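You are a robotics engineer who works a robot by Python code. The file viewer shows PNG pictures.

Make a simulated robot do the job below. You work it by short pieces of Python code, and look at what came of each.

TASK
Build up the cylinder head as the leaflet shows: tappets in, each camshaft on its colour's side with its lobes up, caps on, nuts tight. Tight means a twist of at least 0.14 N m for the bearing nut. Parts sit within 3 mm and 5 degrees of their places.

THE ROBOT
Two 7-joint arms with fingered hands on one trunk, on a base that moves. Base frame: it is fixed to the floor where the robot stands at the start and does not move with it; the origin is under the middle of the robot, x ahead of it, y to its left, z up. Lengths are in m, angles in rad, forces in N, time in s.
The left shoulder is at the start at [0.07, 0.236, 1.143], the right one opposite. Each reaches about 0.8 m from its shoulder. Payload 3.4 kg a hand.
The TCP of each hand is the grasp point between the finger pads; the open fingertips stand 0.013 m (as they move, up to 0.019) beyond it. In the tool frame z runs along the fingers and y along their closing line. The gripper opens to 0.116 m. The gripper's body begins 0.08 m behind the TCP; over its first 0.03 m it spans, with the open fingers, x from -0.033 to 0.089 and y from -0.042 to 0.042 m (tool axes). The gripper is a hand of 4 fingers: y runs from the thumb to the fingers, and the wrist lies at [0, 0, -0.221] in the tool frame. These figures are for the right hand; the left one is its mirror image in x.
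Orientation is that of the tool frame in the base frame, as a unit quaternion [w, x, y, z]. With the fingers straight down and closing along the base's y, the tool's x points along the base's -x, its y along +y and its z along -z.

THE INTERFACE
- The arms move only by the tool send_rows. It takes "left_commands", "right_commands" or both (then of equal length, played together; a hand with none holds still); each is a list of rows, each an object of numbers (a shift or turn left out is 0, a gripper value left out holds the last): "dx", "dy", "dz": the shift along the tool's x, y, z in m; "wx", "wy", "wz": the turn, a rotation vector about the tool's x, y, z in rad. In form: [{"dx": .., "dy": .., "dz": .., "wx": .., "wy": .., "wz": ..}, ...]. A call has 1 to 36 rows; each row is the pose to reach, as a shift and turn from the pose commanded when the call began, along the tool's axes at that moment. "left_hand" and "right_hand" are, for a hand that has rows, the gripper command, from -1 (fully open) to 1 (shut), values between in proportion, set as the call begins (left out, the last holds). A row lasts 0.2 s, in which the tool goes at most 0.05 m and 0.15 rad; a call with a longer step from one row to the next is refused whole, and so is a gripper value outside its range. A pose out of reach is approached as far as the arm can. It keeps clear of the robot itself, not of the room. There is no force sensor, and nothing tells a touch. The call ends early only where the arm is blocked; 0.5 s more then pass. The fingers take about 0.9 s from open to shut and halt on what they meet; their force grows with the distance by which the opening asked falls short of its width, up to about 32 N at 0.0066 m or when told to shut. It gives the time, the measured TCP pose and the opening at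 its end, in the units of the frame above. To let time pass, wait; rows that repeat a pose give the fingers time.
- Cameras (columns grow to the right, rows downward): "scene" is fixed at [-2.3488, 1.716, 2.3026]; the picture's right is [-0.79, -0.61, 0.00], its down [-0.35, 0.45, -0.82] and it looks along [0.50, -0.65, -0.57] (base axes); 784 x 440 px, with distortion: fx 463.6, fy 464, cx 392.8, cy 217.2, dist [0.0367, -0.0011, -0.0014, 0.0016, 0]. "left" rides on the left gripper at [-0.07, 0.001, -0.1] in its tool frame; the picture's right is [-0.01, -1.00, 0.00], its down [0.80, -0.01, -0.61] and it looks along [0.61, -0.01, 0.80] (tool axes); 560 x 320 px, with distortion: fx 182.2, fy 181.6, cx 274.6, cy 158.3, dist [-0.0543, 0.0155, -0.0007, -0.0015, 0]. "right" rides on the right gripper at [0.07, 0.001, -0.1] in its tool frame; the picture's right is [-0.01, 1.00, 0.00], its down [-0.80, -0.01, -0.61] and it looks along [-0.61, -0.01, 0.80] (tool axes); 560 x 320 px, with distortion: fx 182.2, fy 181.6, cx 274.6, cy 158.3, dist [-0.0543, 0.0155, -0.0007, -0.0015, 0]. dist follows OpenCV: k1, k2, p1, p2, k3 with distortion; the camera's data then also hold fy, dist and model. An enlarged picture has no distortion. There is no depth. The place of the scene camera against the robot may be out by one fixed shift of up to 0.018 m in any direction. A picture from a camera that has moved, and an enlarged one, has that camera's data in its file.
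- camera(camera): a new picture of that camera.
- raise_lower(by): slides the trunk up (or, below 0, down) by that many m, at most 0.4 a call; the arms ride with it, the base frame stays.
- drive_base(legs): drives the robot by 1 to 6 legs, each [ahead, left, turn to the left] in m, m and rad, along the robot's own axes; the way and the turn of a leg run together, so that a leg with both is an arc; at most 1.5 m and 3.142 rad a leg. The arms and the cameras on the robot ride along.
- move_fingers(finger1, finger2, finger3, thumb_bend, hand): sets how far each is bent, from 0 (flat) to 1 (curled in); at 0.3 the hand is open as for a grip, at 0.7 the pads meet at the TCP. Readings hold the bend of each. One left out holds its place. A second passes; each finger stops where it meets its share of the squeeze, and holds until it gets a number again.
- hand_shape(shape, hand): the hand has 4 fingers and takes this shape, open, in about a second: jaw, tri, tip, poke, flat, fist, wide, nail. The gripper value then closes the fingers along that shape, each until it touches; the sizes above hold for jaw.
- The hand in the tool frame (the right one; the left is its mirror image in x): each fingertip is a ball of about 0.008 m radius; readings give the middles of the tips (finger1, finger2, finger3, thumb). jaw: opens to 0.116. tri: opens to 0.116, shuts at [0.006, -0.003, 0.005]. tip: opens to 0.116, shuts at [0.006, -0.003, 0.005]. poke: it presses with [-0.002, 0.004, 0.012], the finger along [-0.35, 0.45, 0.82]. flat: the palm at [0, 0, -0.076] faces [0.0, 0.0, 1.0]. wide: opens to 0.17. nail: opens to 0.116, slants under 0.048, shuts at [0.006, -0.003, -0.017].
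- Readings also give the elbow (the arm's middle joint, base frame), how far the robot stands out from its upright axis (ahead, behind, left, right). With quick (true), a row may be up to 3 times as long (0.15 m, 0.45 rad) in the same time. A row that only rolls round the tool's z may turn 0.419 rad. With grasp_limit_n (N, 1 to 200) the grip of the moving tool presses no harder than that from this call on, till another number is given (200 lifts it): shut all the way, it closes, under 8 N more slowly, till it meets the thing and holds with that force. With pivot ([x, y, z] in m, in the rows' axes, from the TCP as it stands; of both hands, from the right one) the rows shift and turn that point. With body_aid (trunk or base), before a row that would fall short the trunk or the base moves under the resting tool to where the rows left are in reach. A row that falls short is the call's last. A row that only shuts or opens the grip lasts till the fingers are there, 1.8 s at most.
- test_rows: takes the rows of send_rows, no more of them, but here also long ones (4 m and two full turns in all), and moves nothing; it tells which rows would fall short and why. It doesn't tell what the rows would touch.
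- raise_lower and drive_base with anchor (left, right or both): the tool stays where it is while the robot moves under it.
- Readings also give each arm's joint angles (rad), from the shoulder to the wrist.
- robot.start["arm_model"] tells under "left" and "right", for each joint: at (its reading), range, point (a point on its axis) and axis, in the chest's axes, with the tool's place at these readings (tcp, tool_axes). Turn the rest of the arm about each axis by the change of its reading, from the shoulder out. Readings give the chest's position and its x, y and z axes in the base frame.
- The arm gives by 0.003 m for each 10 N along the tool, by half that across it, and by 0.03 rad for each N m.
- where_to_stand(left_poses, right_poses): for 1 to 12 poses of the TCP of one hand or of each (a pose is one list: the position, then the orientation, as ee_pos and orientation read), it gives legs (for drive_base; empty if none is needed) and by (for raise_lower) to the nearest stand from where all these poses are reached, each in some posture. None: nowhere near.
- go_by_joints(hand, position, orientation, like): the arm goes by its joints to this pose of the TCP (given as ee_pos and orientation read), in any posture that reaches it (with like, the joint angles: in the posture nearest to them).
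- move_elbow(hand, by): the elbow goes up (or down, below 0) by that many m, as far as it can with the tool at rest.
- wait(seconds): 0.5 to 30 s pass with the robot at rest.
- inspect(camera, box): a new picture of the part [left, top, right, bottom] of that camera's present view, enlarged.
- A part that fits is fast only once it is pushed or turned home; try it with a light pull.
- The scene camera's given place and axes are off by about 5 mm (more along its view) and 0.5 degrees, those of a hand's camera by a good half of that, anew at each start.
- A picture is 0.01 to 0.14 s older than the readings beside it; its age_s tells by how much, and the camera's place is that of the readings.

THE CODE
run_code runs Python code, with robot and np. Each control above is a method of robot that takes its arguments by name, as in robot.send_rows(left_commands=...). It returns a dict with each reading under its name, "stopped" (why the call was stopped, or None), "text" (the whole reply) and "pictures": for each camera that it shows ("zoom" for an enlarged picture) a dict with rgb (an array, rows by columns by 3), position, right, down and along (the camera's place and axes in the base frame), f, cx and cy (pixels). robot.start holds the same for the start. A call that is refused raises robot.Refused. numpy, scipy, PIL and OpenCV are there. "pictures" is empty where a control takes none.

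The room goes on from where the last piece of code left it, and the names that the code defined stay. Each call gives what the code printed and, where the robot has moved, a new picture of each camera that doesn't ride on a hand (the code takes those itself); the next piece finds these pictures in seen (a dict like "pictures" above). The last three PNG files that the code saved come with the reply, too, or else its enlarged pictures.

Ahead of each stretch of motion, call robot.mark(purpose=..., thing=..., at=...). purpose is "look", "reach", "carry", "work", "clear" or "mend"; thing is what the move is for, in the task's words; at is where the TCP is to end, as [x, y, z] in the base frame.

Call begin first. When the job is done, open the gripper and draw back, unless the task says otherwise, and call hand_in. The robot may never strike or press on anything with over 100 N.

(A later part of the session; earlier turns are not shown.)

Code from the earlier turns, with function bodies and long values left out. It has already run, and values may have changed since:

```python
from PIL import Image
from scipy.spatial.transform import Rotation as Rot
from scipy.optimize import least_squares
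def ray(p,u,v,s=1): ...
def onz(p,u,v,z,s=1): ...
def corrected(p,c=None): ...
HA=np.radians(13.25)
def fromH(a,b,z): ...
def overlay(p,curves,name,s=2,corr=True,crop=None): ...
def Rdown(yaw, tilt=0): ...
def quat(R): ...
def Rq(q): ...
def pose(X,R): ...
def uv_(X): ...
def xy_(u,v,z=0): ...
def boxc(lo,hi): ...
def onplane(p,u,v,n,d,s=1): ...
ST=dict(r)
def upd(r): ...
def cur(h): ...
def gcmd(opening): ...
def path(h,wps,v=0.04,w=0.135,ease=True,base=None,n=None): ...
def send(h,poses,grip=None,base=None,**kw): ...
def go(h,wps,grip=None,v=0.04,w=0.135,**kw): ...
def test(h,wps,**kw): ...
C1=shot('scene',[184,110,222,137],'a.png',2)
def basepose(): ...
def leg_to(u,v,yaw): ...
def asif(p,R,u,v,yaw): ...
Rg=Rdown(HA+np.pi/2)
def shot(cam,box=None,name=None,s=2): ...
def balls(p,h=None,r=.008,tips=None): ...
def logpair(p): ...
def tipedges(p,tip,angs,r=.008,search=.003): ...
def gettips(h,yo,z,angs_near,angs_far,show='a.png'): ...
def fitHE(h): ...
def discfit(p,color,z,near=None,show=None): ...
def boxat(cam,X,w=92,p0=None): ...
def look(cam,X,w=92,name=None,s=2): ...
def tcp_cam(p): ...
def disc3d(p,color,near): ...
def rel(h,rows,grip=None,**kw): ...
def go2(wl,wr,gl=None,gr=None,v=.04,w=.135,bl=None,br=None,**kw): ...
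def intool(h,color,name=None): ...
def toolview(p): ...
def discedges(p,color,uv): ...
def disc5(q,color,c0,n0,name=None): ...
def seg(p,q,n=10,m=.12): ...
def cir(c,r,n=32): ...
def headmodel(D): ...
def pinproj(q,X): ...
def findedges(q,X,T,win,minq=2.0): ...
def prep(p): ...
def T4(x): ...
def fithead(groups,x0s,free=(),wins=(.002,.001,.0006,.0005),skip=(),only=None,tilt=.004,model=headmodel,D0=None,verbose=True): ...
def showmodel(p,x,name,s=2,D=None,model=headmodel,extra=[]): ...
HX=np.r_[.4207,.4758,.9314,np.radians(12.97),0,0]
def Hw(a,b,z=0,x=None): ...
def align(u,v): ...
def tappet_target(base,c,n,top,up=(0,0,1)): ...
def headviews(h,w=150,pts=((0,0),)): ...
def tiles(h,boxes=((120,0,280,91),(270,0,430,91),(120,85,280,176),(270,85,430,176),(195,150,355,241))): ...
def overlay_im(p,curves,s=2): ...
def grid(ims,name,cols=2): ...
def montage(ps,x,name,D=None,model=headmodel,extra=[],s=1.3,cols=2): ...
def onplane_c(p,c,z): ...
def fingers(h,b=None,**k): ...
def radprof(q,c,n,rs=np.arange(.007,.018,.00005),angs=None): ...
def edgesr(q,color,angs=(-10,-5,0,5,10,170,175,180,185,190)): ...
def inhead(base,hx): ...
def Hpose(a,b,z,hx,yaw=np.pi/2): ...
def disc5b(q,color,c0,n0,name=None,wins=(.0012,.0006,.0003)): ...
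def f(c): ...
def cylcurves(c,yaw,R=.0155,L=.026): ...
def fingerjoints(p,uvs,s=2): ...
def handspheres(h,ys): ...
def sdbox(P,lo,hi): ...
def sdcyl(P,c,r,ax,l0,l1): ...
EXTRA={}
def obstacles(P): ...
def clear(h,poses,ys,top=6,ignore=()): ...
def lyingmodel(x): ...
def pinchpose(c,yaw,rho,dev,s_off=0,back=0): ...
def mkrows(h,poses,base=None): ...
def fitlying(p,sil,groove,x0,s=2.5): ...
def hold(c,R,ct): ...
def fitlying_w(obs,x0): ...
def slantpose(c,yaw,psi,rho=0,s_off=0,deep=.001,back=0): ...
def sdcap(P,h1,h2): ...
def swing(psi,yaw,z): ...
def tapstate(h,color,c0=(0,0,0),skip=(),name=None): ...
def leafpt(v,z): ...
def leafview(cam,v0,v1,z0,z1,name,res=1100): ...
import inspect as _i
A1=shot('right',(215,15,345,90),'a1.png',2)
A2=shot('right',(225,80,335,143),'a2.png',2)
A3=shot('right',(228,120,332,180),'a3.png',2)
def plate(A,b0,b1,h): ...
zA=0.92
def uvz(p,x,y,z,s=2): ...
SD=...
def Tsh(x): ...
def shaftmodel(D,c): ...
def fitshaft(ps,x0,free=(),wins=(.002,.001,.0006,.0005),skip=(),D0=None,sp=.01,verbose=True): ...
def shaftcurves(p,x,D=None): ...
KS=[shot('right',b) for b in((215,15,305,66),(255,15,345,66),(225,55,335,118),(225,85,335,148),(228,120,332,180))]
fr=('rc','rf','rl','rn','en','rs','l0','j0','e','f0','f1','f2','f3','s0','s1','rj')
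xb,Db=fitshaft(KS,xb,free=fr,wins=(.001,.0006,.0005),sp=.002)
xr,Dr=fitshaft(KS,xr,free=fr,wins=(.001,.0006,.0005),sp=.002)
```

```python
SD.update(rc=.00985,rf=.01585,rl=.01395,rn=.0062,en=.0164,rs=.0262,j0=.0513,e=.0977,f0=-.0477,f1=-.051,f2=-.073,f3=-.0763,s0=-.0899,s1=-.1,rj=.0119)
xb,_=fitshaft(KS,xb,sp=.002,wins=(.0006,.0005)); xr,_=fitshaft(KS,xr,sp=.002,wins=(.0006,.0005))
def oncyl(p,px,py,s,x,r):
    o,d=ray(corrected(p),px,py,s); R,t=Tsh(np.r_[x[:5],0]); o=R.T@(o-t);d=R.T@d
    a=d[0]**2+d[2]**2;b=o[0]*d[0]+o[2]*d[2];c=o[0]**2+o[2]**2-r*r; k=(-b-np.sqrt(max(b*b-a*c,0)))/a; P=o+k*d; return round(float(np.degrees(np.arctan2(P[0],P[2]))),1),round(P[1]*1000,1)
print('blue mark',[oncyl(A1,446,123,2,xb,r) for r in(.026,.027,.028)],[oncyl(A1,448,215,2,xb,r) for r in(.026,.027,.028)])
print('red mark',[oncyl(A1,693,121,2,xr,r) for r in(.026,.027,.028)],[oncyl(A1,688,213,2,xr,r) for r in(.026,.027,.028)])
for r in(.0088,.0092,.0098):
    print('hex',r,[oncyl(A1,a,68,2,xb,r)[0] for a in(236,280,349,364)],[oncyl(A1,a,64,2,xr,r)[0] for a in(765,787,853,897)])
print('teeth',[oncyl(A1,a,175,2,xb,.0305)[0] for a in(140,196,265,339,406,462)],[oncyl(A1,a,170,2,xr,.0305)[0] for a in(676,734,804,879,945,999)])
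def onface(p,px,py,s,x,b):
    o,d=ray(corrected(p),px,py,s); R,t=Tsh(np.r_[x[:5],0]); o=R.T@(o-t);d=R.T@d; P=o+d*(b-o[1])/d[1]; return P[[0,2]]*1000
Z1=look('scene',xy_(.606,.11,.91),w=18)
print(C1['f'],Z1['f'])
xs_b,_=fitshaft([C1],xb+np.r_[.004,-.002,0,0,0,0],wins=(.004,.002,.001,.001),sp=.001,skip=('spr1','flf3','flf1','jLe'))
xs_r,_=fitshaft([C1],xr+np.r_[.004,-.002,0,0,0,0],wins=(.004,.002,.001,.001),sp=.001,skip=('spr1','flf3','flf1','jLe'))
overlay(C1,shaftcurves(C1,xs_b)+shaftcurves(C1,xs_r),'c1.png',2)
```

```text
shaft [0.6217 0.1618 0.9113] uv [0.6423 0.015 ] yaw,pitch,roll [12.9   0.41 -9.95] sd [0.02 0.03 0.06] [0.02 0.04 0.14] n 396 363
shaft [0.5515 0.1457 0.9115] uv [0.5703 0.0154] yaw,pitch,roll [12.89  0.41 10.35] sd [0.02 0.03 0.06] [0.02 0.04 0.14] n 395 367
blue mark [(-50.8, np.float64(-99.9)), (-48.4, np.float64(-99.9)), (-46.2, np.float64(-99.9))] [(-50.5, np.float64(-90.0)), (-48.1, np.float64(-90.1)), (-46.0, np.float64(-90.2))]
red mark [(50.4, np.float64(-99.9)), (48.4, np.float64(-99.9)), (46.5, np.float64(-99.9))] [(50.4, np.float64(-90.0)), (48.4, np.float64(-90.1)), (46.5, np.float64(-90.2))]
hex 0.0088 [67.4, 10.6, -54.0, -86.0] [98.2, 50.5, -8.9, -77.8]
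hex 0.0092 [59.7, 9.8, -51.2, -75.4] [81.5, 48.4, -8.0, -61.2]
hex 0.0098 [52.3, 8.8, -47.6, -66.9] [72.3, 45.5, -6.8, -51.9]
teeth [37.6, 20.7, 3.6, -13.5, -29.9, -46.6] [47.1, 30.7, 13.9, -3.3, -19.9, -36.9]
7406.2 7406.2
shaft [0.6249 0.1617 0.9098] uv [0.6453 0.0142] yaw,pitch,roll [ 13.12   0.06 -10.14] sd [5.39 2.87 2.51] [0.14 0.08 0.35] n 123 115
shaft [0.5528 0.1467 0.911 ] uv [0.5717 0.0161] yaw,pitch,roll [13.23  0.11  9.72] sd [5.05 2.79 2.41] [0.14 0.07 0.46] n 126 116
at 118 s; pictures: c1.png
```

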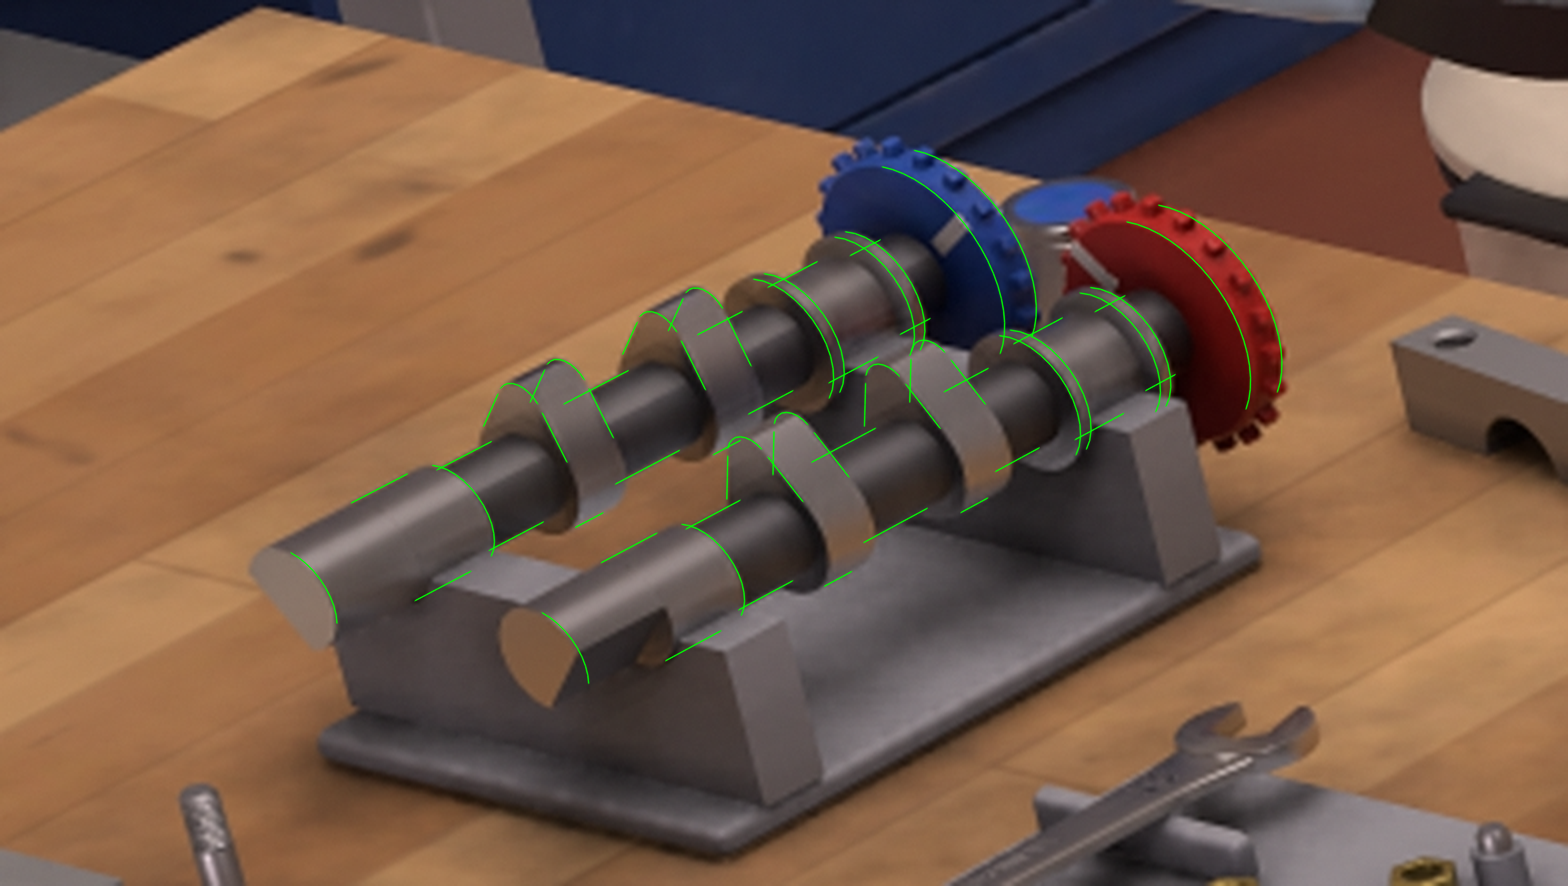

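```python
for nm,x,pts in(('red',xs_r,((577,652),(551,705))),('blue',xs_b,((251,578),(316,648)))):
    P=[onface(C1,*p,2,x,SD['e']) for p in pts]; m=(P[0]+P[1])/2; t=P[1]-P[0]; n=np.array([-t[1],t[0]])/np.linalg.norm(t); n*=np.sign(n@m); print(nm,np.round(P,1),'flat normal',np.degrees(np.arctan2(n[0],n[1])),'offset',n@m)
print('flat start',oncyl(C1,667,607,2,xs_r,.0119))
def sdshaft(P,x):
    R,t=Tsh(x); Q=(P-t)@R; r=np.hypot(Q[:,0],Q[:,2]); b=Q[:,1]
    def cyl(rad,b0,b1,rr=r):
        dr=rr-rad; db=np.maximum(b0-b,b-b1); return np.minimum(np.maximum(dr,db),0)+np.hypot(np.maximum(dr,0),np.maximum(db,0))
    rl=np.min([np.hypot(Q[:,0],Q[:,2]-k*SD['en'])-(SD['rl']+k*(SD['rn']-SD['rl'])) for k in np.linspace(0,1,8)],0)
    return dict(core=cyl(.01,-.106,.0977),rest=np.min([cyl(.012,.0513,.0977),cyl(.016,-.0763,-.0477),cyl(.032,-.1,-.09),cyl(0,.014,.028,rl),cyl(0,-.028,-.014,rl)],0))
def setshaft(name,x):
    EXTRA[name+'core']=lambda P,Q,x=np.array(x):sdshaft(P,x)['core']; EXTRA[name]=lambda P,Q,x=np.array(x):sdshaft(P,x)['rest']
print(list(EXTRA))
EXTRA['tappets']=lambda P,Q: np.min([sdcyl(Q,(a,b,0),r,(0,0,1),0,.010) for a,r in((-.036,.0147),(.036,.0167)) for b in(-.021,.021)],0)
def rackd(P,Q):
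    R,t=Tsh(np.r_[(xb0[:3]+xr0[:3])/2,xb0[3],0,0]); S=(P-t)@R
    return np.min([sdbox(S,(-.06,s*.062-.009,-.05),(.06,s*.062+.009,0)) for s in(1,-1)]+[sdbox(S,(-.06,-.09,-.06),(.06,.085,-.043))],0)
xb0=xb.copy();xr0=xr.copy(); EXTRA['rack']=rackd
def shaftgrasp(x,th,back=0,b=-.0188,zc=.004):
    "hand pose on shaft x with the hand's back leaning th toward far"
    R0,t=Tsh(np.r_[x[:5],th]); zt=-R0[:,2]; xt=-R0[:,1]; R=np.c_[xt,np.cross(zt,xt),zt]
    return t+R0[:,1]*b-zt*(zc+back),R
print(np.round(shaftgrasp(xb,0)[1],2),np.round(Rg,2))
setshaft('blue',xb);setshaft('red',xr)
for th in(-20,-25,-30):
    print(th,end=' ');clear('right',[shaftgrasp(xb,np.radians(th),k) for k in np.linspace(.05,0,11)],[.026]*4)
xB=np.r_[Hw(.036,0,.0245),HX[3],0,np.radians(40)];xR=np.r_[Hw(-.036,0,.0245),HX[3],0,np.radians(-40)]
setshaft('blue',xB)
for th in(20,25,30):
    for y in(.016,.024): print(th,y,end=' ');clear('right',[shaftgrasp(xB,np.radians(th),k) for k in np.linspace(.05,0,11)],[y]*4)
setshaft('blue',xb)
```

```text
red [[-10.5   3.7]
 [  1.6 -11.1]] flat normal -129.2310085446135 offset 5.807785997416489
blue [[ 11.2   2.6]
 [ -2.9 -11.1]] flat normal 135.6940277013192 offset 5.955628648063213
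flat start (-72.8, np.float64(72.0))
['capL']
[[ 0.22 -0.97 -0.  ]
 [-0.97 -0.22  0.01]
 [-0.01  0.   -1.  ]] [[ 0.23 -0.97  0.  ]
 [-0.97 -0.23  0.  ]
 [ 0.    0.   -1.  ]]
-20 clear mm: [('red', 5.2, 'f1_1', 10), ('rack', 5.8, 'f1_0', 10), ('blue', 6.1, 'f1_0', 10), ('bluecore', 8.0, 'f2_0', 10), ('redcore', 10.4, 'f2_1', 10), ('bench', 33.0, 'f1_0', 10)]
-25 clear mm: [('red', 1.3, 'f1_1', 10), ('rack', 5.6, 'f1_1', 10), ('blue', 6.1, 'f1_0', 10), ('redcore', 6.4, 'f2_1', 10), ('bluecore', 8.0, 'f2_0', 10), ('bench', 30.9, 'f1_0', 10)]
-30 clear mm: [('red', -2.1, 'f1_1', 10), ('redcore', 2.0, 'f2_1', 10), ('rack', 4.9, 'f1_1', 10), ('blue', 6.1, 'f1_0', 10), ('bluecore', 8.0, 'f1_0', 10), ('bench', 28.9, 'f1_0', 10)]
20 0.016 clear mm: [('bluecore', -2.0, 'f2_0', 10), ('blue', 1.8, 'f1_0', 10), ('tappets', 1.8, 'th_0', 10), ('wallR', 6.3, 'th_0', 10), ('body', 10.1, 'f3_0', 10), ('stud', 10.5, 'th_1', 10)]
20 0.024 clear mm: [('tappets', 4.4, 'th_0', 10), ('blue', 4.7, 'f1_0', 10), ('wallR', 6.0, 'th_0', 10), ('bluecore', 6.0, 'f1_0', 10), ('body', 7.4, 'f3_0', 10), ('stud', 11.4, 'th_0', 10)]
25 0.016 clear mm: [('bluecore', -2.0, 'th_0', 10), ('tappets', 0.6, 'th_0', 10), ('blue', 1.8, 'th_0', 10), ('wallR', 6.0, 'th_0', 10), ('body', 8.8, 'f3_0', 10), ('stud', 10.7, 'th_1', 10)]
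25 0.024 clear mm: [('tappets', 3.0, 'th_0', 10), ('blue', 4.7, 'f1_0', 10), ('body', 5.5, 'f3_0', 10), ('wallR', 5.7, 'th_0', 10), ('bluecore', 6.0, 'f3_0', 10), ('stud', 11.4, 'th_0', 10)]
30 0.016 clear mm: [('bluecore', -2.0, 'f2_0', 10), ('tappets', -0.6, 'th_0', 10), ('blue', 1.8, 'f1_0', 10), ('wallR', 5.7, 'th_0', 10), ('body', 7.6, 'f3_0', 10), ('stud', 10.8, 'th_0', 10)]
30 0.024 clear mm: [('tappets', 1.8, 'th_0', 10), ('body', 3.6, 'f3_0', 10), ('blue', 4.7, 'f1_0', 10), ('wallR', 5.1, 'th_1', 10), ('bluecore', 6.0, 'f1_0', 10), ('stud', 11.3, 'th_0', 10)]
at 118 s; pictures: none, as the robot has not moved
```

```python
thp=np.radians(-24); thq=np.radians(26)
pre=shaftgrasp(xb,thp,.055); gr=shaftgrasp(xb,thp); pl_=shaftgrasp(xB,thq)
up=np.array([0,0,1.])
wps=[pre,gr,(gr[0]+.12*up,gr[1]),(pl_[0]+.085*up,pl_[1]),pl_]
r=robot.test_rows(right_commands=mkrows('right',path('right',wps))); print(r['text'])
pL,RL=cur('left'); capc=xy_(.5033,.7541,.882); capyaw=HA+np.arctan2(.5053-.5013,.8179-.6903)
RcL=Rdown(capyaw-np.pi/2)
wl=[(pL+.085*up,RL),(xy_(.545,.47,1.05),RcL),(capc+np.array([0,0,.10]),RcL)]
ps=path('left',wl); r=robot.test_rows(left_commands=mkrows('left',ps)); print(r['text']); print(len(ps))
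clear('left',ps,[.037,.028,.028,.037],ignore=('blue','bluecore'))
print(ST['left_fingertips'],ST['right_fingertips'],ST['right_joint angles'])
print([ (j['range']) for j in robot.start['arm_model']['right']['joints']] if 'joints' in robot.start['arm_model']['right'] else robot.start['arm_model']['right'])
```

```text
right hand would fall short: row 17, 18, 19, 20, 21 (row 17: the arm would meet the other arm; short by 0.025 m and 0.052 rad; another posture of the arm reaches the last pose; with body_aid the robot looks for a place from which the rows are in reach)
right fingertips at the last pose, as now bent (base frame): [[0.427, 0.438, 0.973], [0.418, 0.475, 0.972], [0.493, 0.492, 0.935], [0.502, 0.456, 0.935]]
every row is in reach
left fingertips at the last pose, as now bent (base frame): [[0.359, 0.84, 0.976], [0.339, 0.874, 0.976], [0.286, 0.86, 0.976], [0.287, 0.822, 0.977]]
14
clear mm: [('tappets', 18.2, 'f3_0', 0), ('body', 24.3, 'th_0', 0), ('wallL', 25.6, 'f3_0', 0), ('wallR', 28.6, 'f1_0', 0), ('stud', 29.0, 'f2_1', 0), ('orange', 58.2, 'f3_0', 0)]
[[-0.019, 0.0368, 0.0051], [0.0191, 0.027, 0.0053], [0.0183, -0.0283, 0.0047], [-0.018, -0.0373, 0.0042]] [[0.0183, 0.0426, 0.0049], [-0.0189, 0.0424, 0.0043], [-0.0192, -0.0414, 0.0057], [0.0178, -0.0426, 0.0047]] [1.51, 1.087, -1.333, 1.648, -1.588, 1.758, 0.562]
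{'at': [1.50186, 0.86533, -1.07757, 1.75842, -1.5338, 2.01097, 2.46057], 'range': [[-1.15192, 2.96706], [-0.40143, 2.56563], [-2.56563, 2.56563], [0.03491, 2.51327], [-2.86234, 2.86234], [-2.00713, 2.00713], [-3.00197, 3.00197]], 'point': [[0.0665, -0.1692, 0.0003], [0.0665, -0.2361, 0.0003], [0.1196, -0.2985, -0.0032], [0.2635, -0.4279, 0.0009], [0.3406, -0.378, 0.0436], [0.4577, -0.233, 0.1321], [0.458, -0.233, 0.0771]], 'axis': [[0.0, -1.0, 0.0], [-0.0659, 0.0, -0.9978], [0.6469, -0.7614, -0.0427], [-0.3017, -0.307, 0.9026], [0.5674, 0.703, 0.4288], [-0.7768, 0.6297, -0.0045], [0.0054, -0.0006, -1.0]], 'slides': [False, False, False, False, False, False, False], 'tcp': [0.4589, -0.2331, -0.0893], 'tool_axes': [[-1.0, 0.0001, -0.0054], [0.0001, 1.0, -0.0006], [0.0054, -0.0006, -1.0]]}
at 118 s; pictures: scene
```

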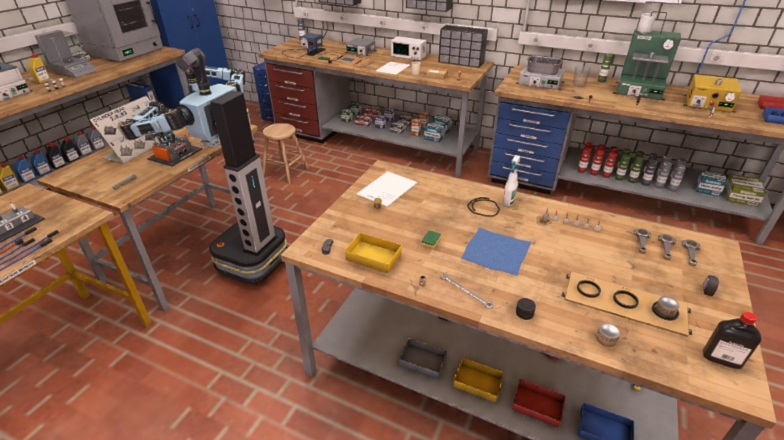

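```python
robot.mark(purpose='reach',thing='blue camshaft',at=[float(a) for a in gr[0]])
br=tcp_cam(shot('right'))
go2(wl,[pre],gr=gcmd(.034),br=br)
T=[shot('right',b) for b in((200,0,360,91),(200,70,360,161),(215,130,345,204))]
x,_=fitshaft(T,xb,wins=(.003,.0015,.0006,.0005),sp=.01)
p=shot('right'); overlay(p,shaftcurves(p,x)+balls(p),'r.png',2.5)
grid([overlay_im(p,shaftcurves(p,x),1.4) for p in T],'m.png')
tc=tcp_cam(p); print('tcp vs plan',np.round((tc[0]-pre[0])*1000,1),np.degrees(Rot.from_matrix(tc[1]@pre[1].T).as_rotvec()))
```

```text
left at [0.3196 0.8495 0.9826] err mm [2.5 0.1 0.6] deg [-0.09  0.07 -0.09] open 0.0592 q [1.227, 1.607, -1.309, 1.937, -1.588, 1.491, -2.784] t 122.4
right at [0.6015 0.137  0.9646] err mm [-1.1 -0.7 -0.4] deg [-0.11  0.2   0.04] open 0.0327 q [1.248, 1.339, -1.415, 2.051, -2.005, 1.154, 0.803] t 122.4
shaft [0.6217 0.1618 0.9115] uv [0.6422 0.015 ] yaw,pitch,roll [ 13.16   0.39 -10.03] sd [0.02 0.02 0.03] [0.03 0.04 0.14] n 286 248
tcp vs plan [ 0.1 -0.3 -0.1] [-0.0764  0.11    0.0107]
at 122 s; pictures: scene, r.png, m.png
```

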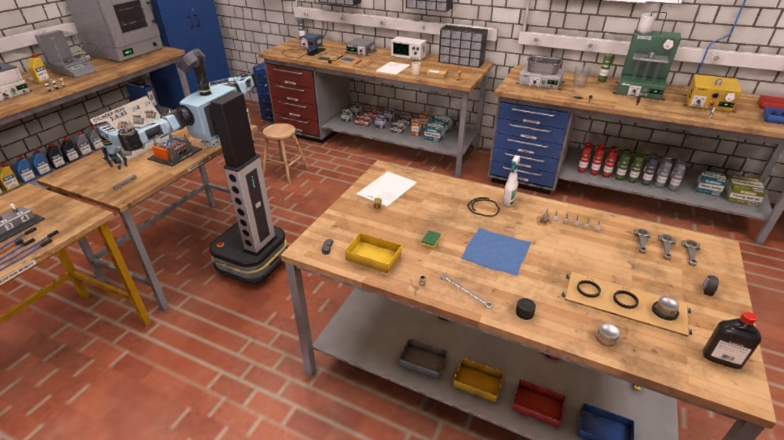

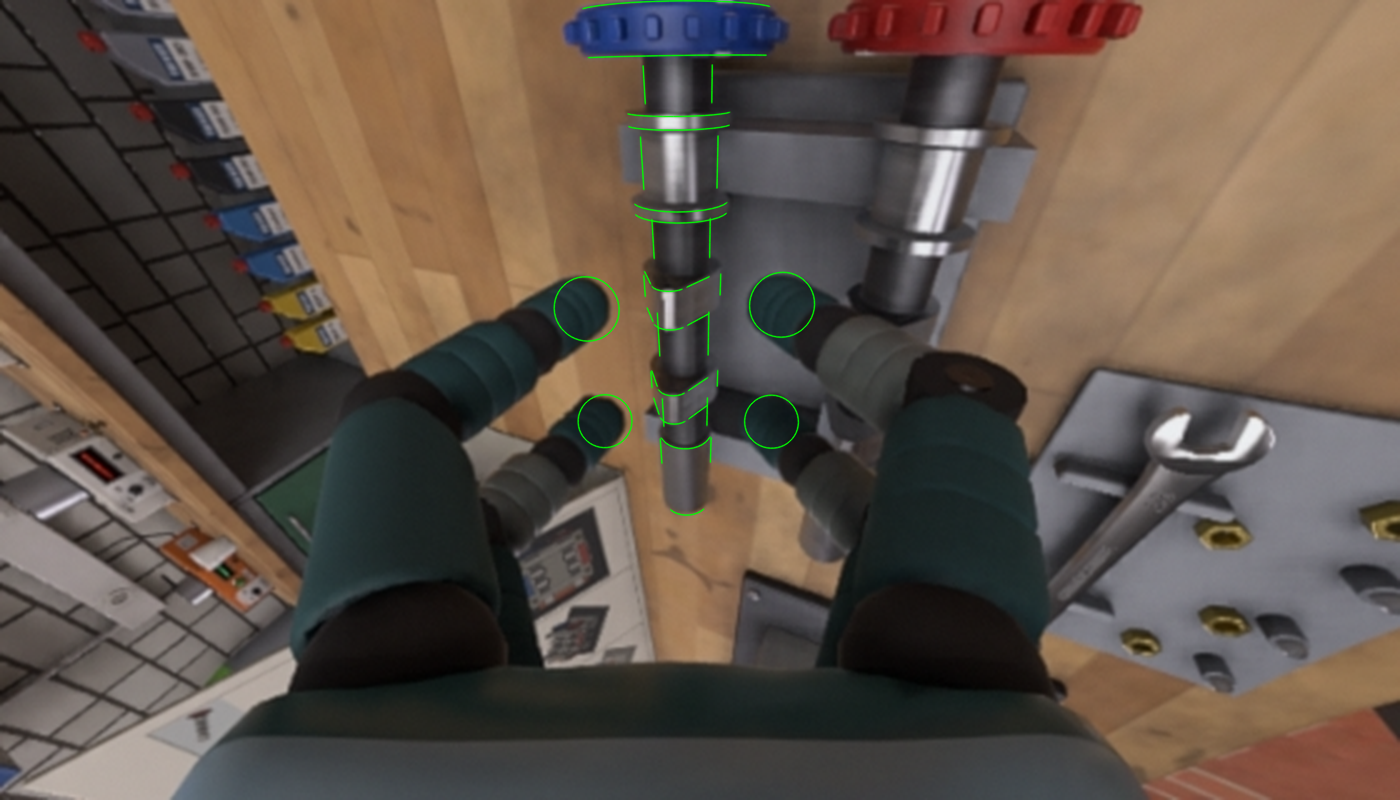

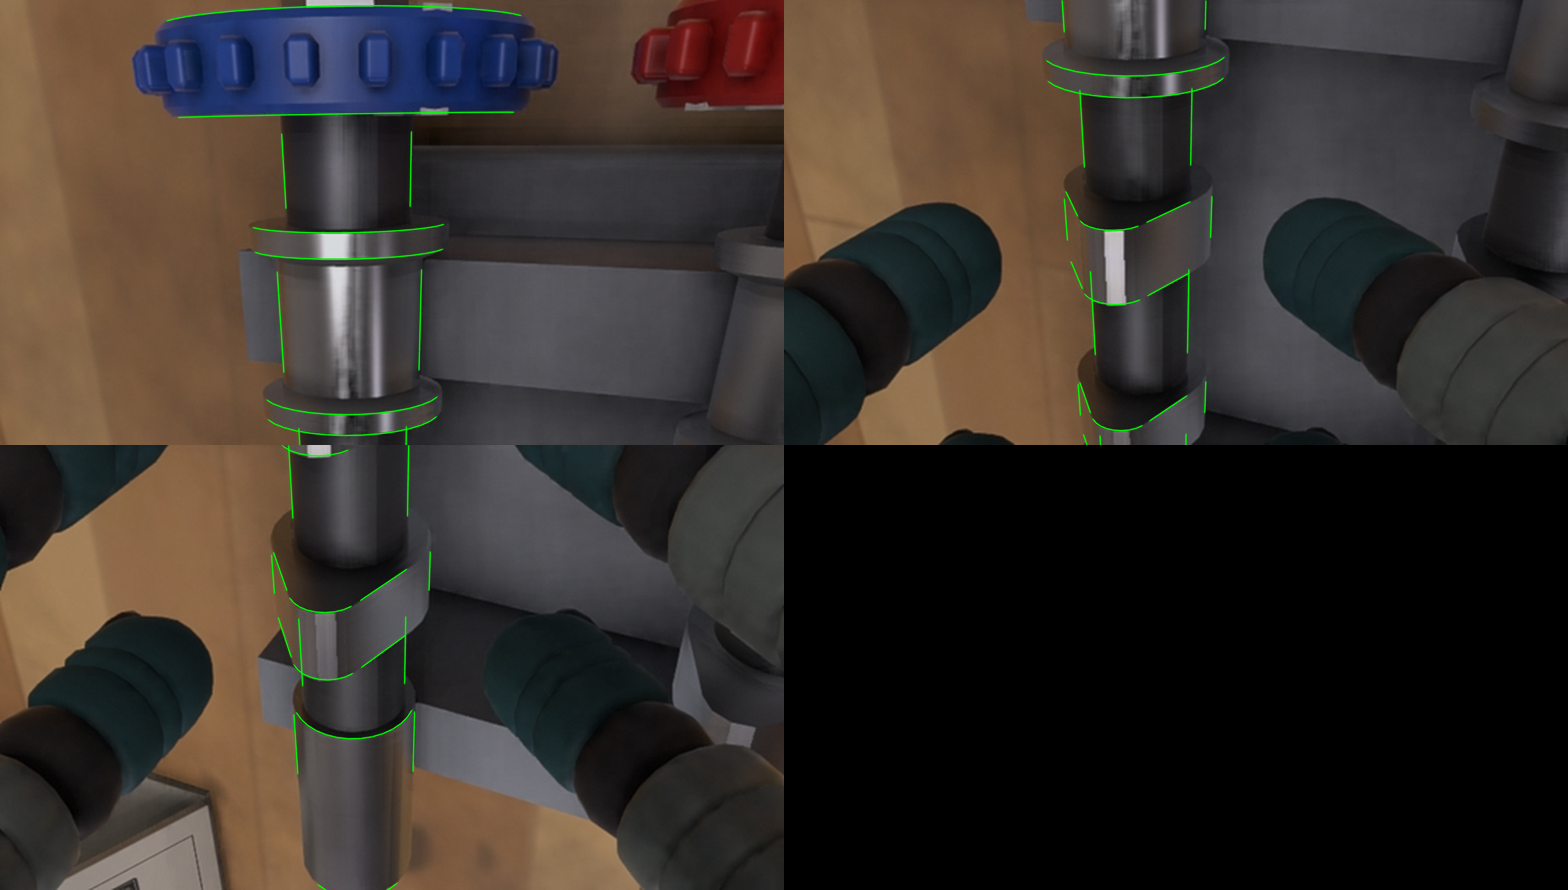

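```python
xb=x.copy(); xb[4]=0.004
gr=shaftgrasp(xb,thp)
wps=[gr,(gr[0]+.12*up,gr[1]),(pl_[0]+.085*up,pl_[1]),pl_]
r=robot.test_rows(right_commands=mkrows('right',path('right',wps))); print(r['text'])
N1=[shot('right',(440,195,560,263)),shot('right',(440,225,560,293))]
grid([np.array(Image.fromarray(p['rgb']).resize((784,445))) for p in N1],'n.png')
pl=shot('left',name='l.png',s=2.5)
```

```text
every row is in reach
right fingertips at the last pose, as now bent (base frame): [[0.443, 0.442, 0.966], [0.433, 0.479, 0.966], [0.477, 0.489, 0.945], [0.486, 0.453, 0.945]]
at 122 s; pictures: scene, n.png, l.png
```

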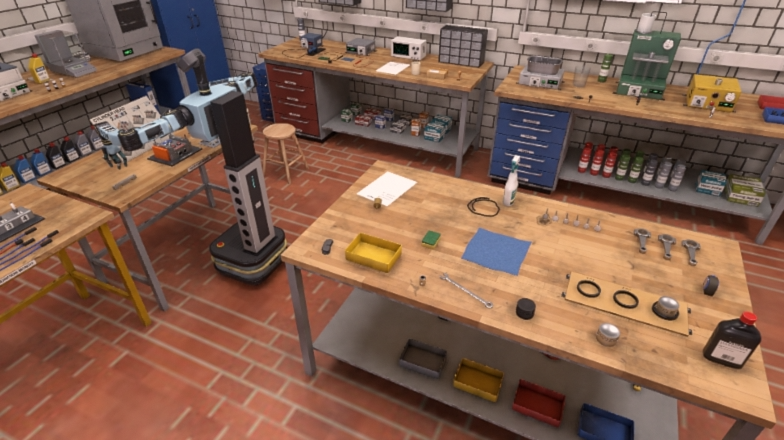

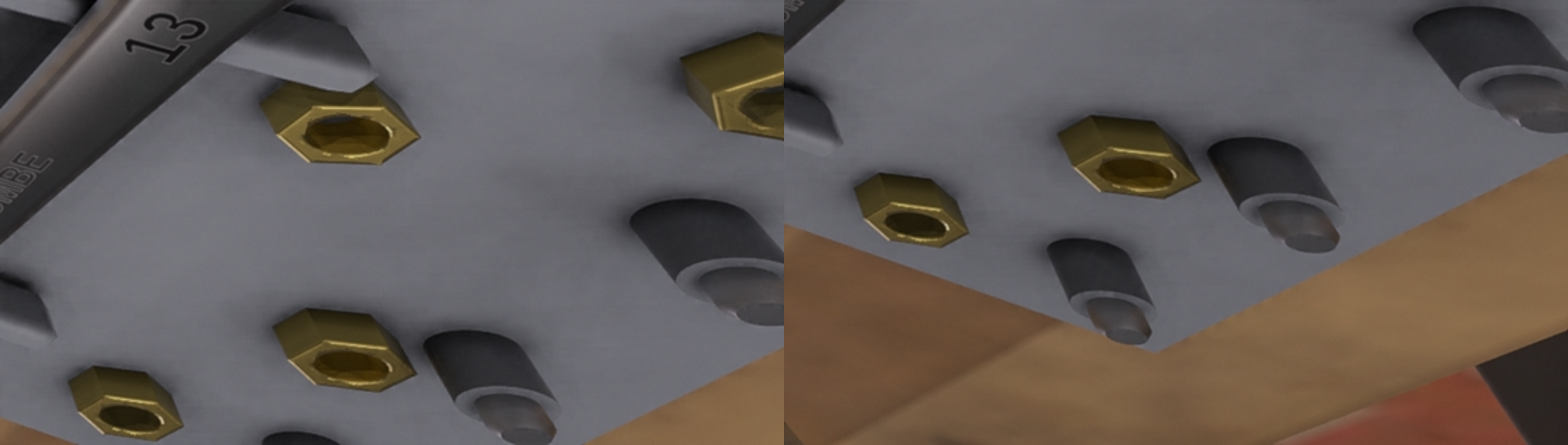

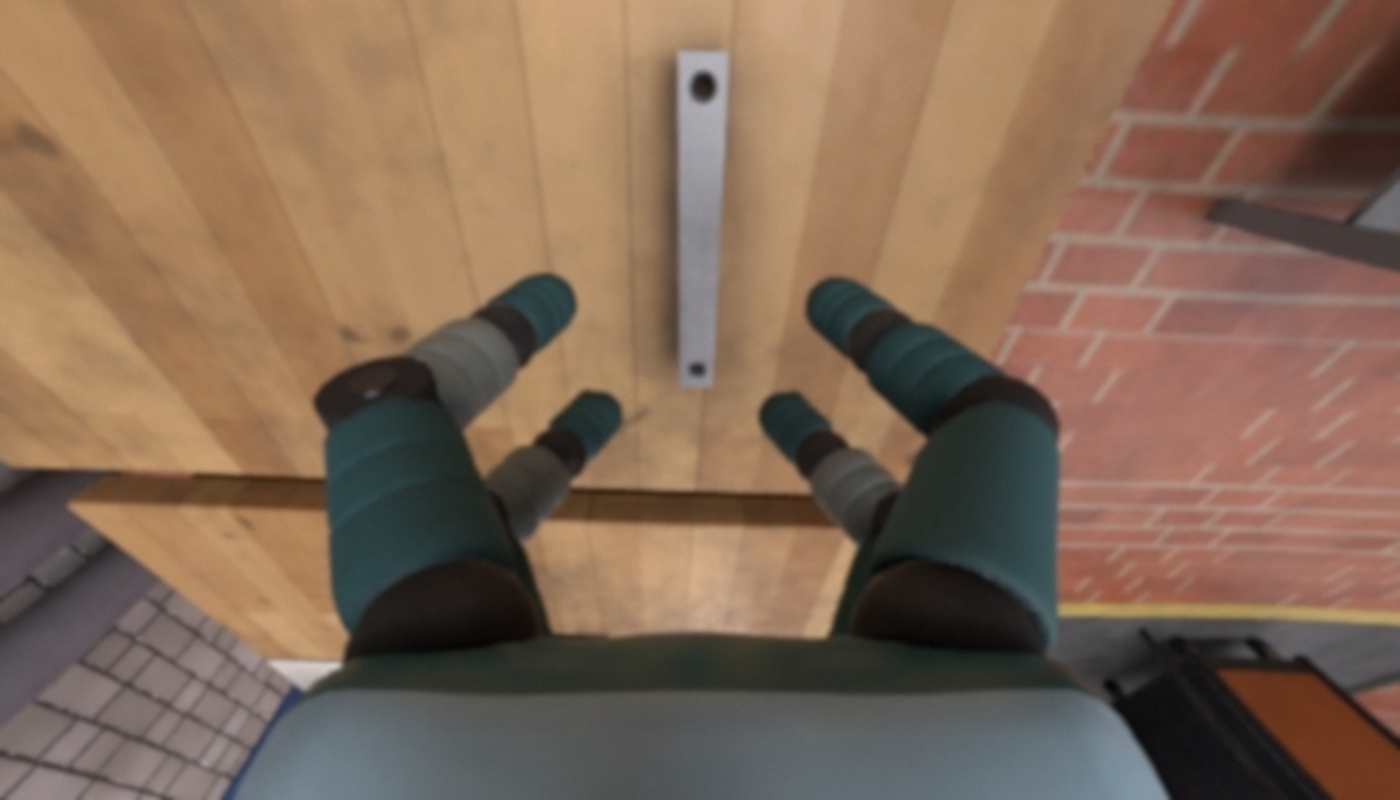

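```python
def shaftnow(x0,h='right',name='m.png',boxes=((195,0,355,91),(195,70,355,161),(215,140,335,208)),wins=(.003,.0015,.0006,.0005),skip=('spr',)):
    T=[shot(h,b) for b in boxes]; x,_=fitshaft(T,x0,wins=wins,sp=.05,skip=skip)
    p=shot(h); tc=tcp_cam(p); R,t=Tsh(x); Ri=tc[1].T@R; ti=tc[1].T@(t-tc[0])
    print('in hand mm',np.round(ti*1000,1),'axis',np.round(np.degrees(Ri[1:,1]),2),'lobe roll',round(float(np.degrees(np.arctan2(-Ri[1,2],-Ri[2,2]))),2))
    ims=[overlay_im(p,shaftcurves(p,x),1.4) for p in T]+[np.array(Image.fromarray(p['rgb']).resize((784,448),Image.LANCZOS))]
    grid(ims,name); return x,tc,(ti,Ri)
base=tcp_cam(shot('right'))
send('right',path('right',[gr],v=.02,base=base),base=base)
x,tc,ih=shaftnow(xb)
```

```text
shaft [0.6218 0.162  0.9113] uv [0.6424 0.0152] yaw,pitch,roll [13.09  0.3  -9.91] sd [0.02 0.04 0.03] [0.03 0.06 0.11] n 180 152
in hand mm [-18.7   0.3   3.4] axis [ 0.04 -0.26] lobe roll 14.26
at 124 s; pictures: scene, m.png
```

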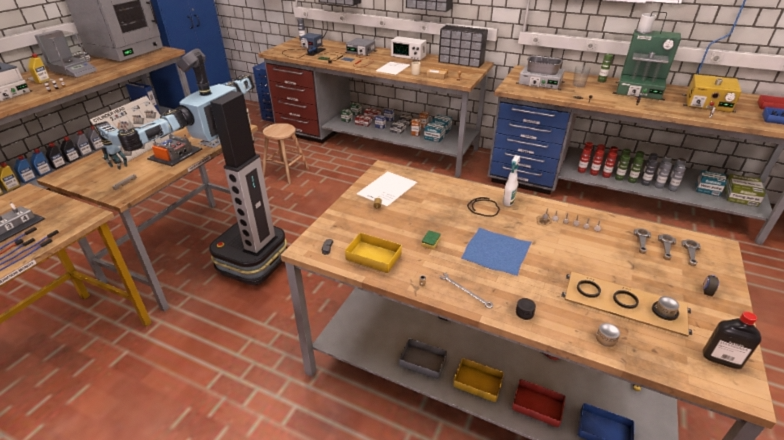

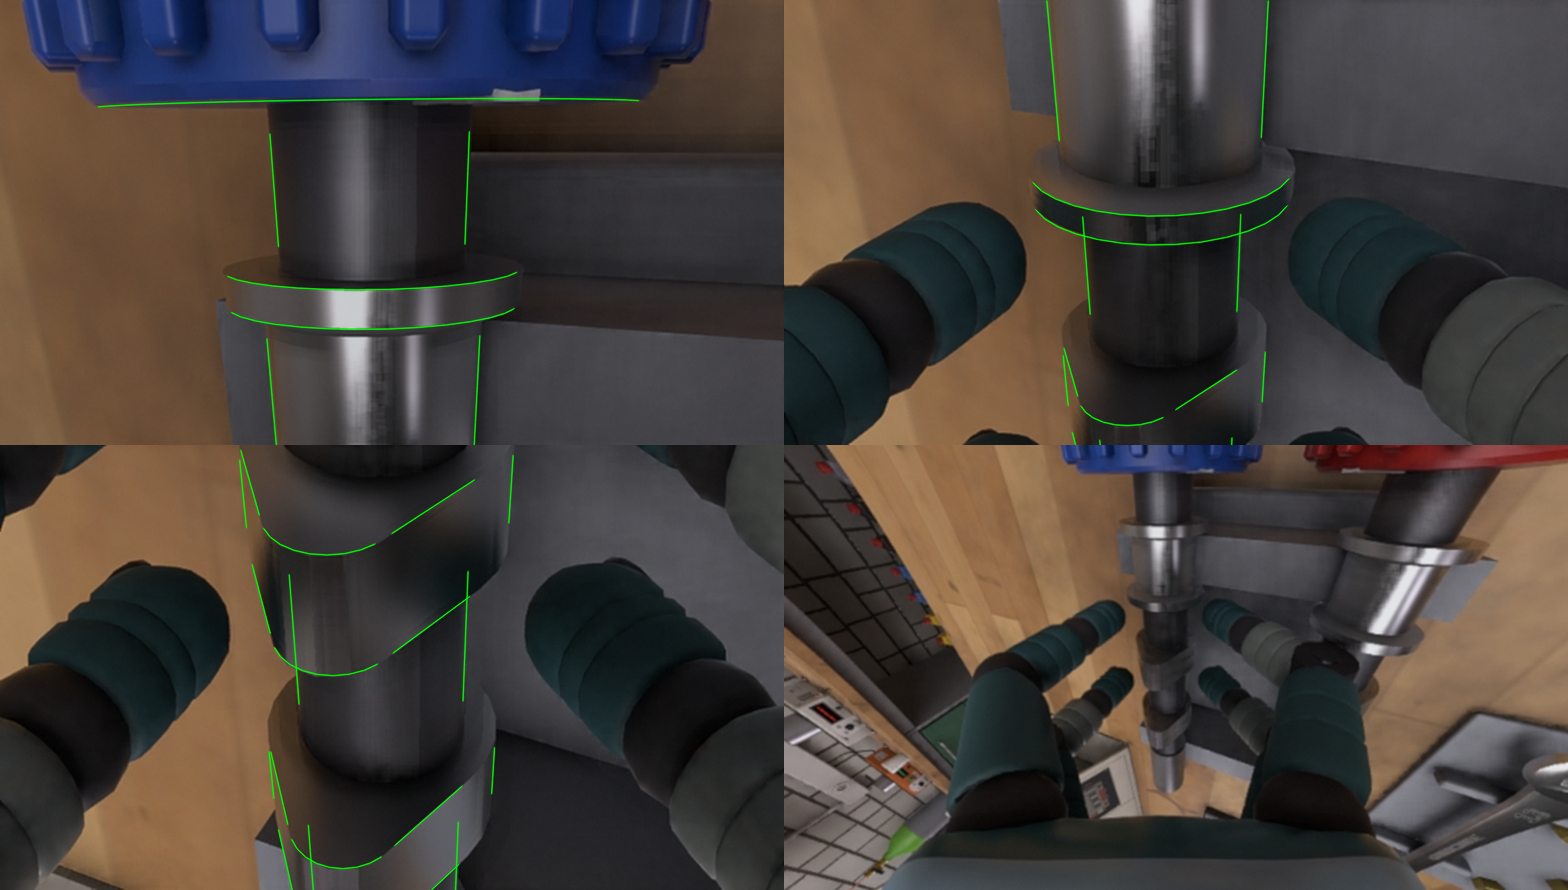

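```python
rel('right',[(0,0,0,0,0,0)],1,grasp_limit_n=200); print(ST['right_opening'],ST['right_fingertips'])
x,tc,ih=shaftnow(x,name='m0.png')
robot.mark(purpose='carry',thing='blue camshaft',at=[float(a) for a in pl_[0]])
if abs(ih[0][2]-.0035)<.003:
    send('right',path('right',[(tc[0]+.03*up,tc[1])],v=.015,base=tc),base=tc); print(ST['right_opening'])
    x,tc,ih=shaftnow(x+np.r_[0,0,.03,0,0,0])
```

```text
0.0146 [[0.019, 0.0152, 0.0056], [-0.0195, 0.0148, 0.0036], [-0.0195, -0.0136, 0.0041], [0.0173, -0.0129, 0.004]]
shaft [0.6212 0.1623 0.9122] uv [0.6419 0.0156] yaw,pitch,roll [ 13.09   0.28 -13.88] sd [0.02 0.04 0.03] [0.03 0.06 0.12] n 166 151
in hand mm [-18.7   1.    2.5] axis [-0.01 -0.21] lobe roll 10.32
0.0146
shaft [0.6203 0.1608 0.9422] uv [0.6406 0.0143] yaw,pitch,roll [ 12.86   0.59 -14.62] sd [0.02 0.04 0.03] [0.04 0.06 0.11] n 165 145
in hand mm [-18.7   1.2   2.6] axis [-0.23 -0.31] lobe roll 9.65
at 127 s; pictures: scene, m0.png, m.png
```

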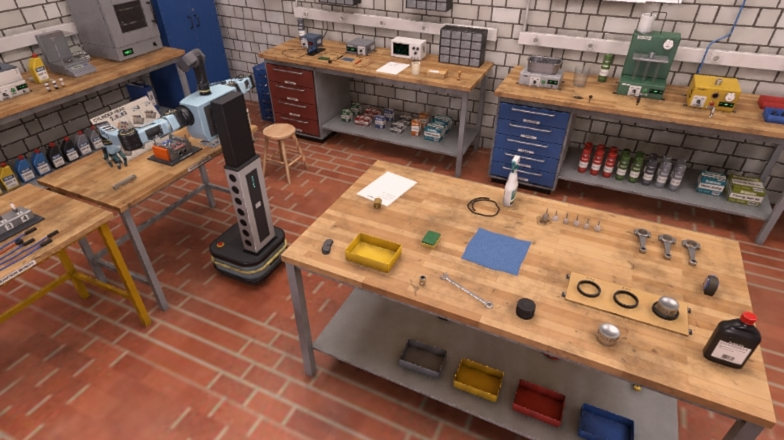

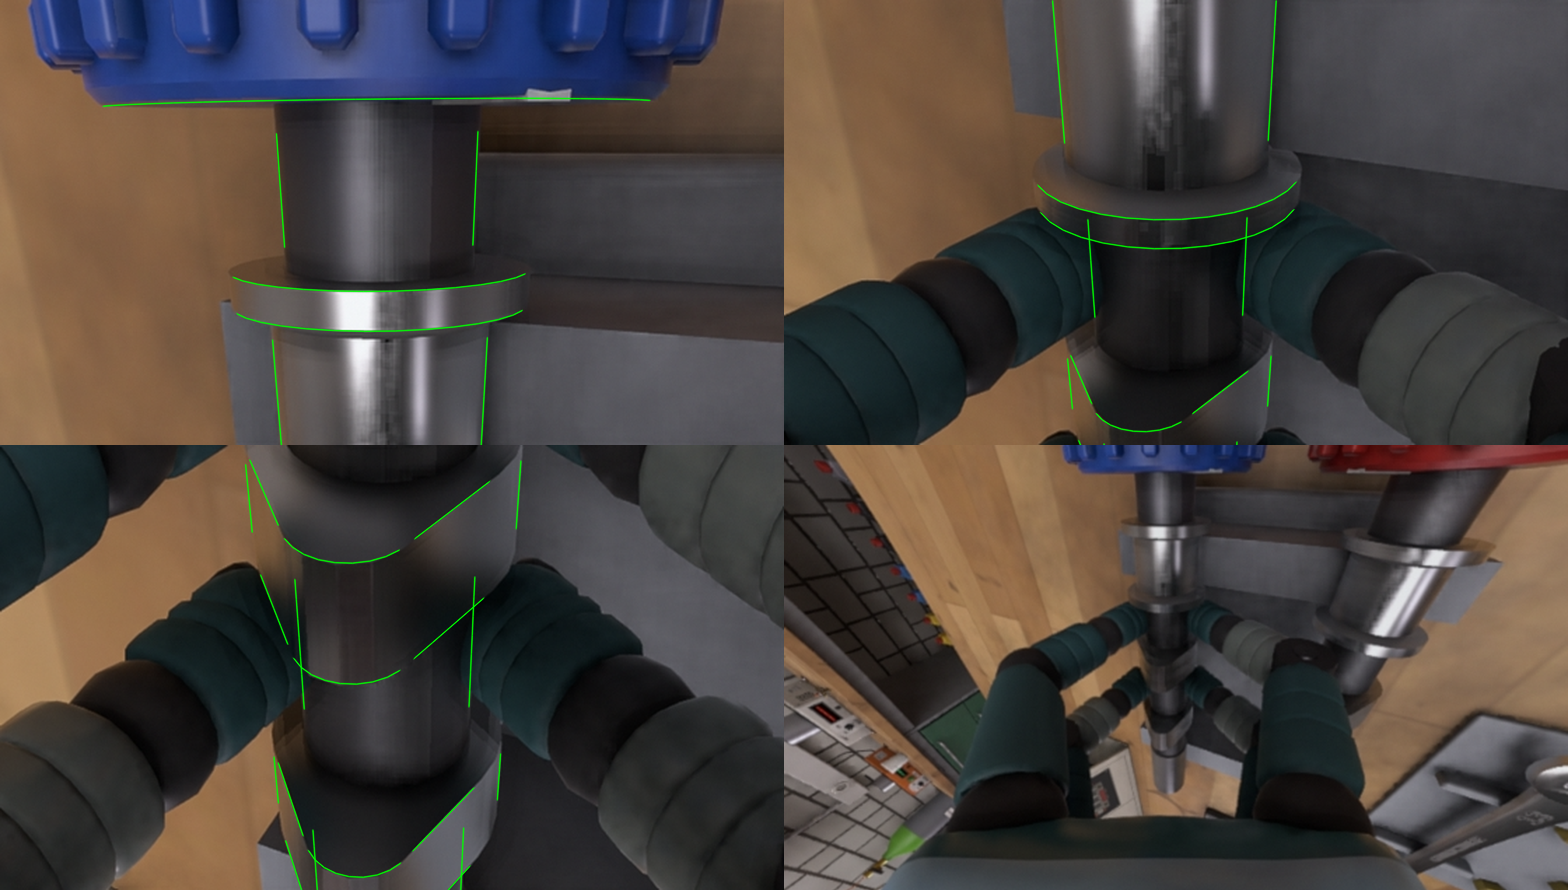

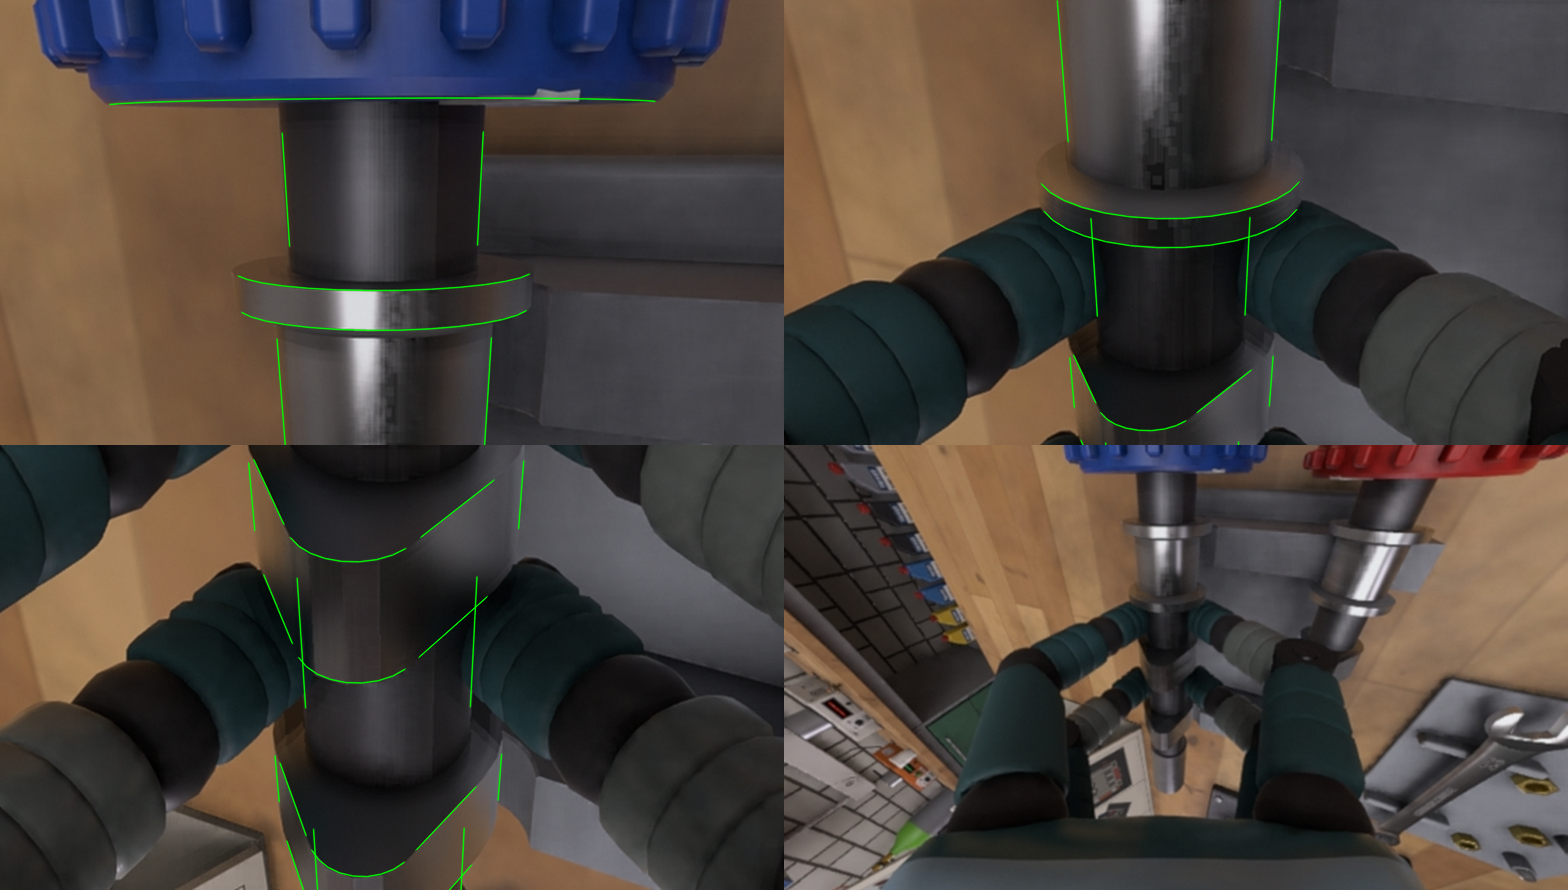

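```python
def toolfor(xgoal,ih,dz=0):
    R,t=Tsh(xgoal); Rt=R@ih[1].T; return t+dz*up-Rt@ih[0],Rt
def shaftof(pose,ih,x0):
    R=pose[1]@ih[1]; e=Rot.from_matrix(R).as_euler('ZXY'); return np.r_[pose[0]+pose[1]@ih[0],e]
hov=toolfor(xB,ih,.04)
mid=slerp_=Rot.from_matrix(tc[1])*Rot.from_rotvec(.15*(Rot.from_matrix(tc[1]).inv()*Rot.from_matrix(hov[1])).as_rotvec())
wps=[(np.r_[tc[0][:2],1.0]+xy_(-.005,.01),mid.as_matrix()),(xy_(*(uv_(hov[0])[:2]+[.012,-.13]),1.045),hov[1]),(hov[0]+.035*up+xy_(0,-.012),hov[1]),hov]
ps=path('right',wps,v=.035,base=tc); print(len(ps))
clear('right',ps,[.014]*4,ignore=('blue','bluecore'))
best=1
for pz in ps:
    R,t=Tsh(shaftof(pz,ih,0)); S=np.array([[0,b,0,r] for b,r in[(b,.016) for b in np.linspace(-.08,.09,18)]]+[[.022*np.sin(a),-.095,.022*np.cos(a),.01] for a in np.linspace(0,6.28,12)])
    O=obstacles(S[:,:3]@R.T+t); m={k:(v-S[:,3]).min() for k,v in O.items() if k not in('blue','bluecore')}; k=min(m,key=m.get); print(k,round(m[k]*1000),end='; ')
print(robot.test_rows(right_commands=mkrows('right',ps,tc))['text'])
```

```text
15
clear mm: [('stud', 12.1, 'th_0', 14), ('wallR', 26.0, 'th_0', 14), ('tappets', 37.0, 'th_0', 14), ('rack', 38.1, 'f1_0', 0), ('red', 40.6, 'f1_0', 0), ('body', 46.8, 'f3_0', 14)]
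red 22; red 41; red 53; red 66; red 67; red 70; stud 59; stud 43; stud 40; stud 41; stud 41; stud 40; stud 36; stud 16; stud 9; every row is in reach
right fingertips at the last pose, as now bent (base frame): [[0.448, 0.444, 1.002], [0.441, 0.481, 1.002], [0.464, 0.486, 0.988], [0.473, 0.45, 0.988]]
at 127 s; pictures: scene
```

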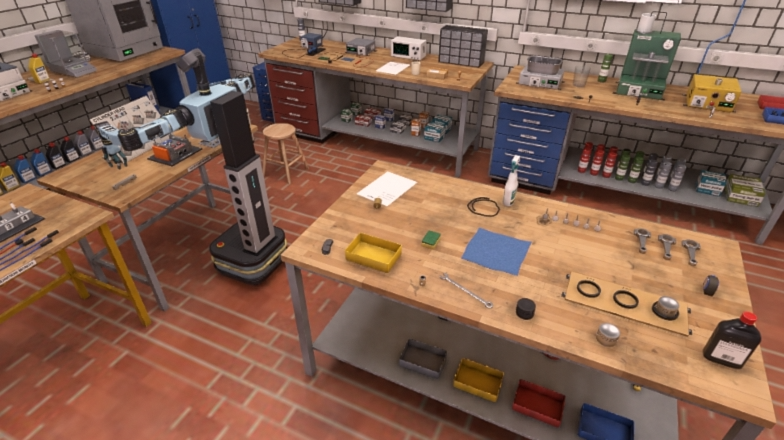

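```python
send('right',ps,base=tc); print(ST['right_opening'],ST['right_joint angles'])
tc=tcp_cam(shot('right')); x,tc,ih=shaftnow(shaftof(tc,ih,0))
TH=[shot('right',b) for b in((120,0,280,91),(270,0,430,91),(120,85,280,176),(270,85,430,176),(195,150,355,241),(380,20,540,111))]
xs,_=fithead([TH],[HX]); xH=xs[0]
montage(TH,xH,'h.png',s=1.3)
```

```text
0.0146 [1.576, -0.054, -1.716, 0.89, -1.052, 1.777, 0.956]
shaft [0.454  0.4846 0.9969] uv [0.5529 0.3677] yaw,pitch,roll [13.19  0.41 38.43] sd [0.02 0.03 0.03] [0.03 0.05 0.1 ] n 171 155
in hand mm [-18.7   0.6   2.7] axis [-0.1  -0.89] lobe roll 8.11
pose [0.4204 0.4747 0.931 ] yaw 12.9 tilt [0.29 0.09] sd mm [0.03 0.01 0.03]
edges 312 inliers 286 med px 0.23
at 131 s; pictures: scene, m.png, h.png
```

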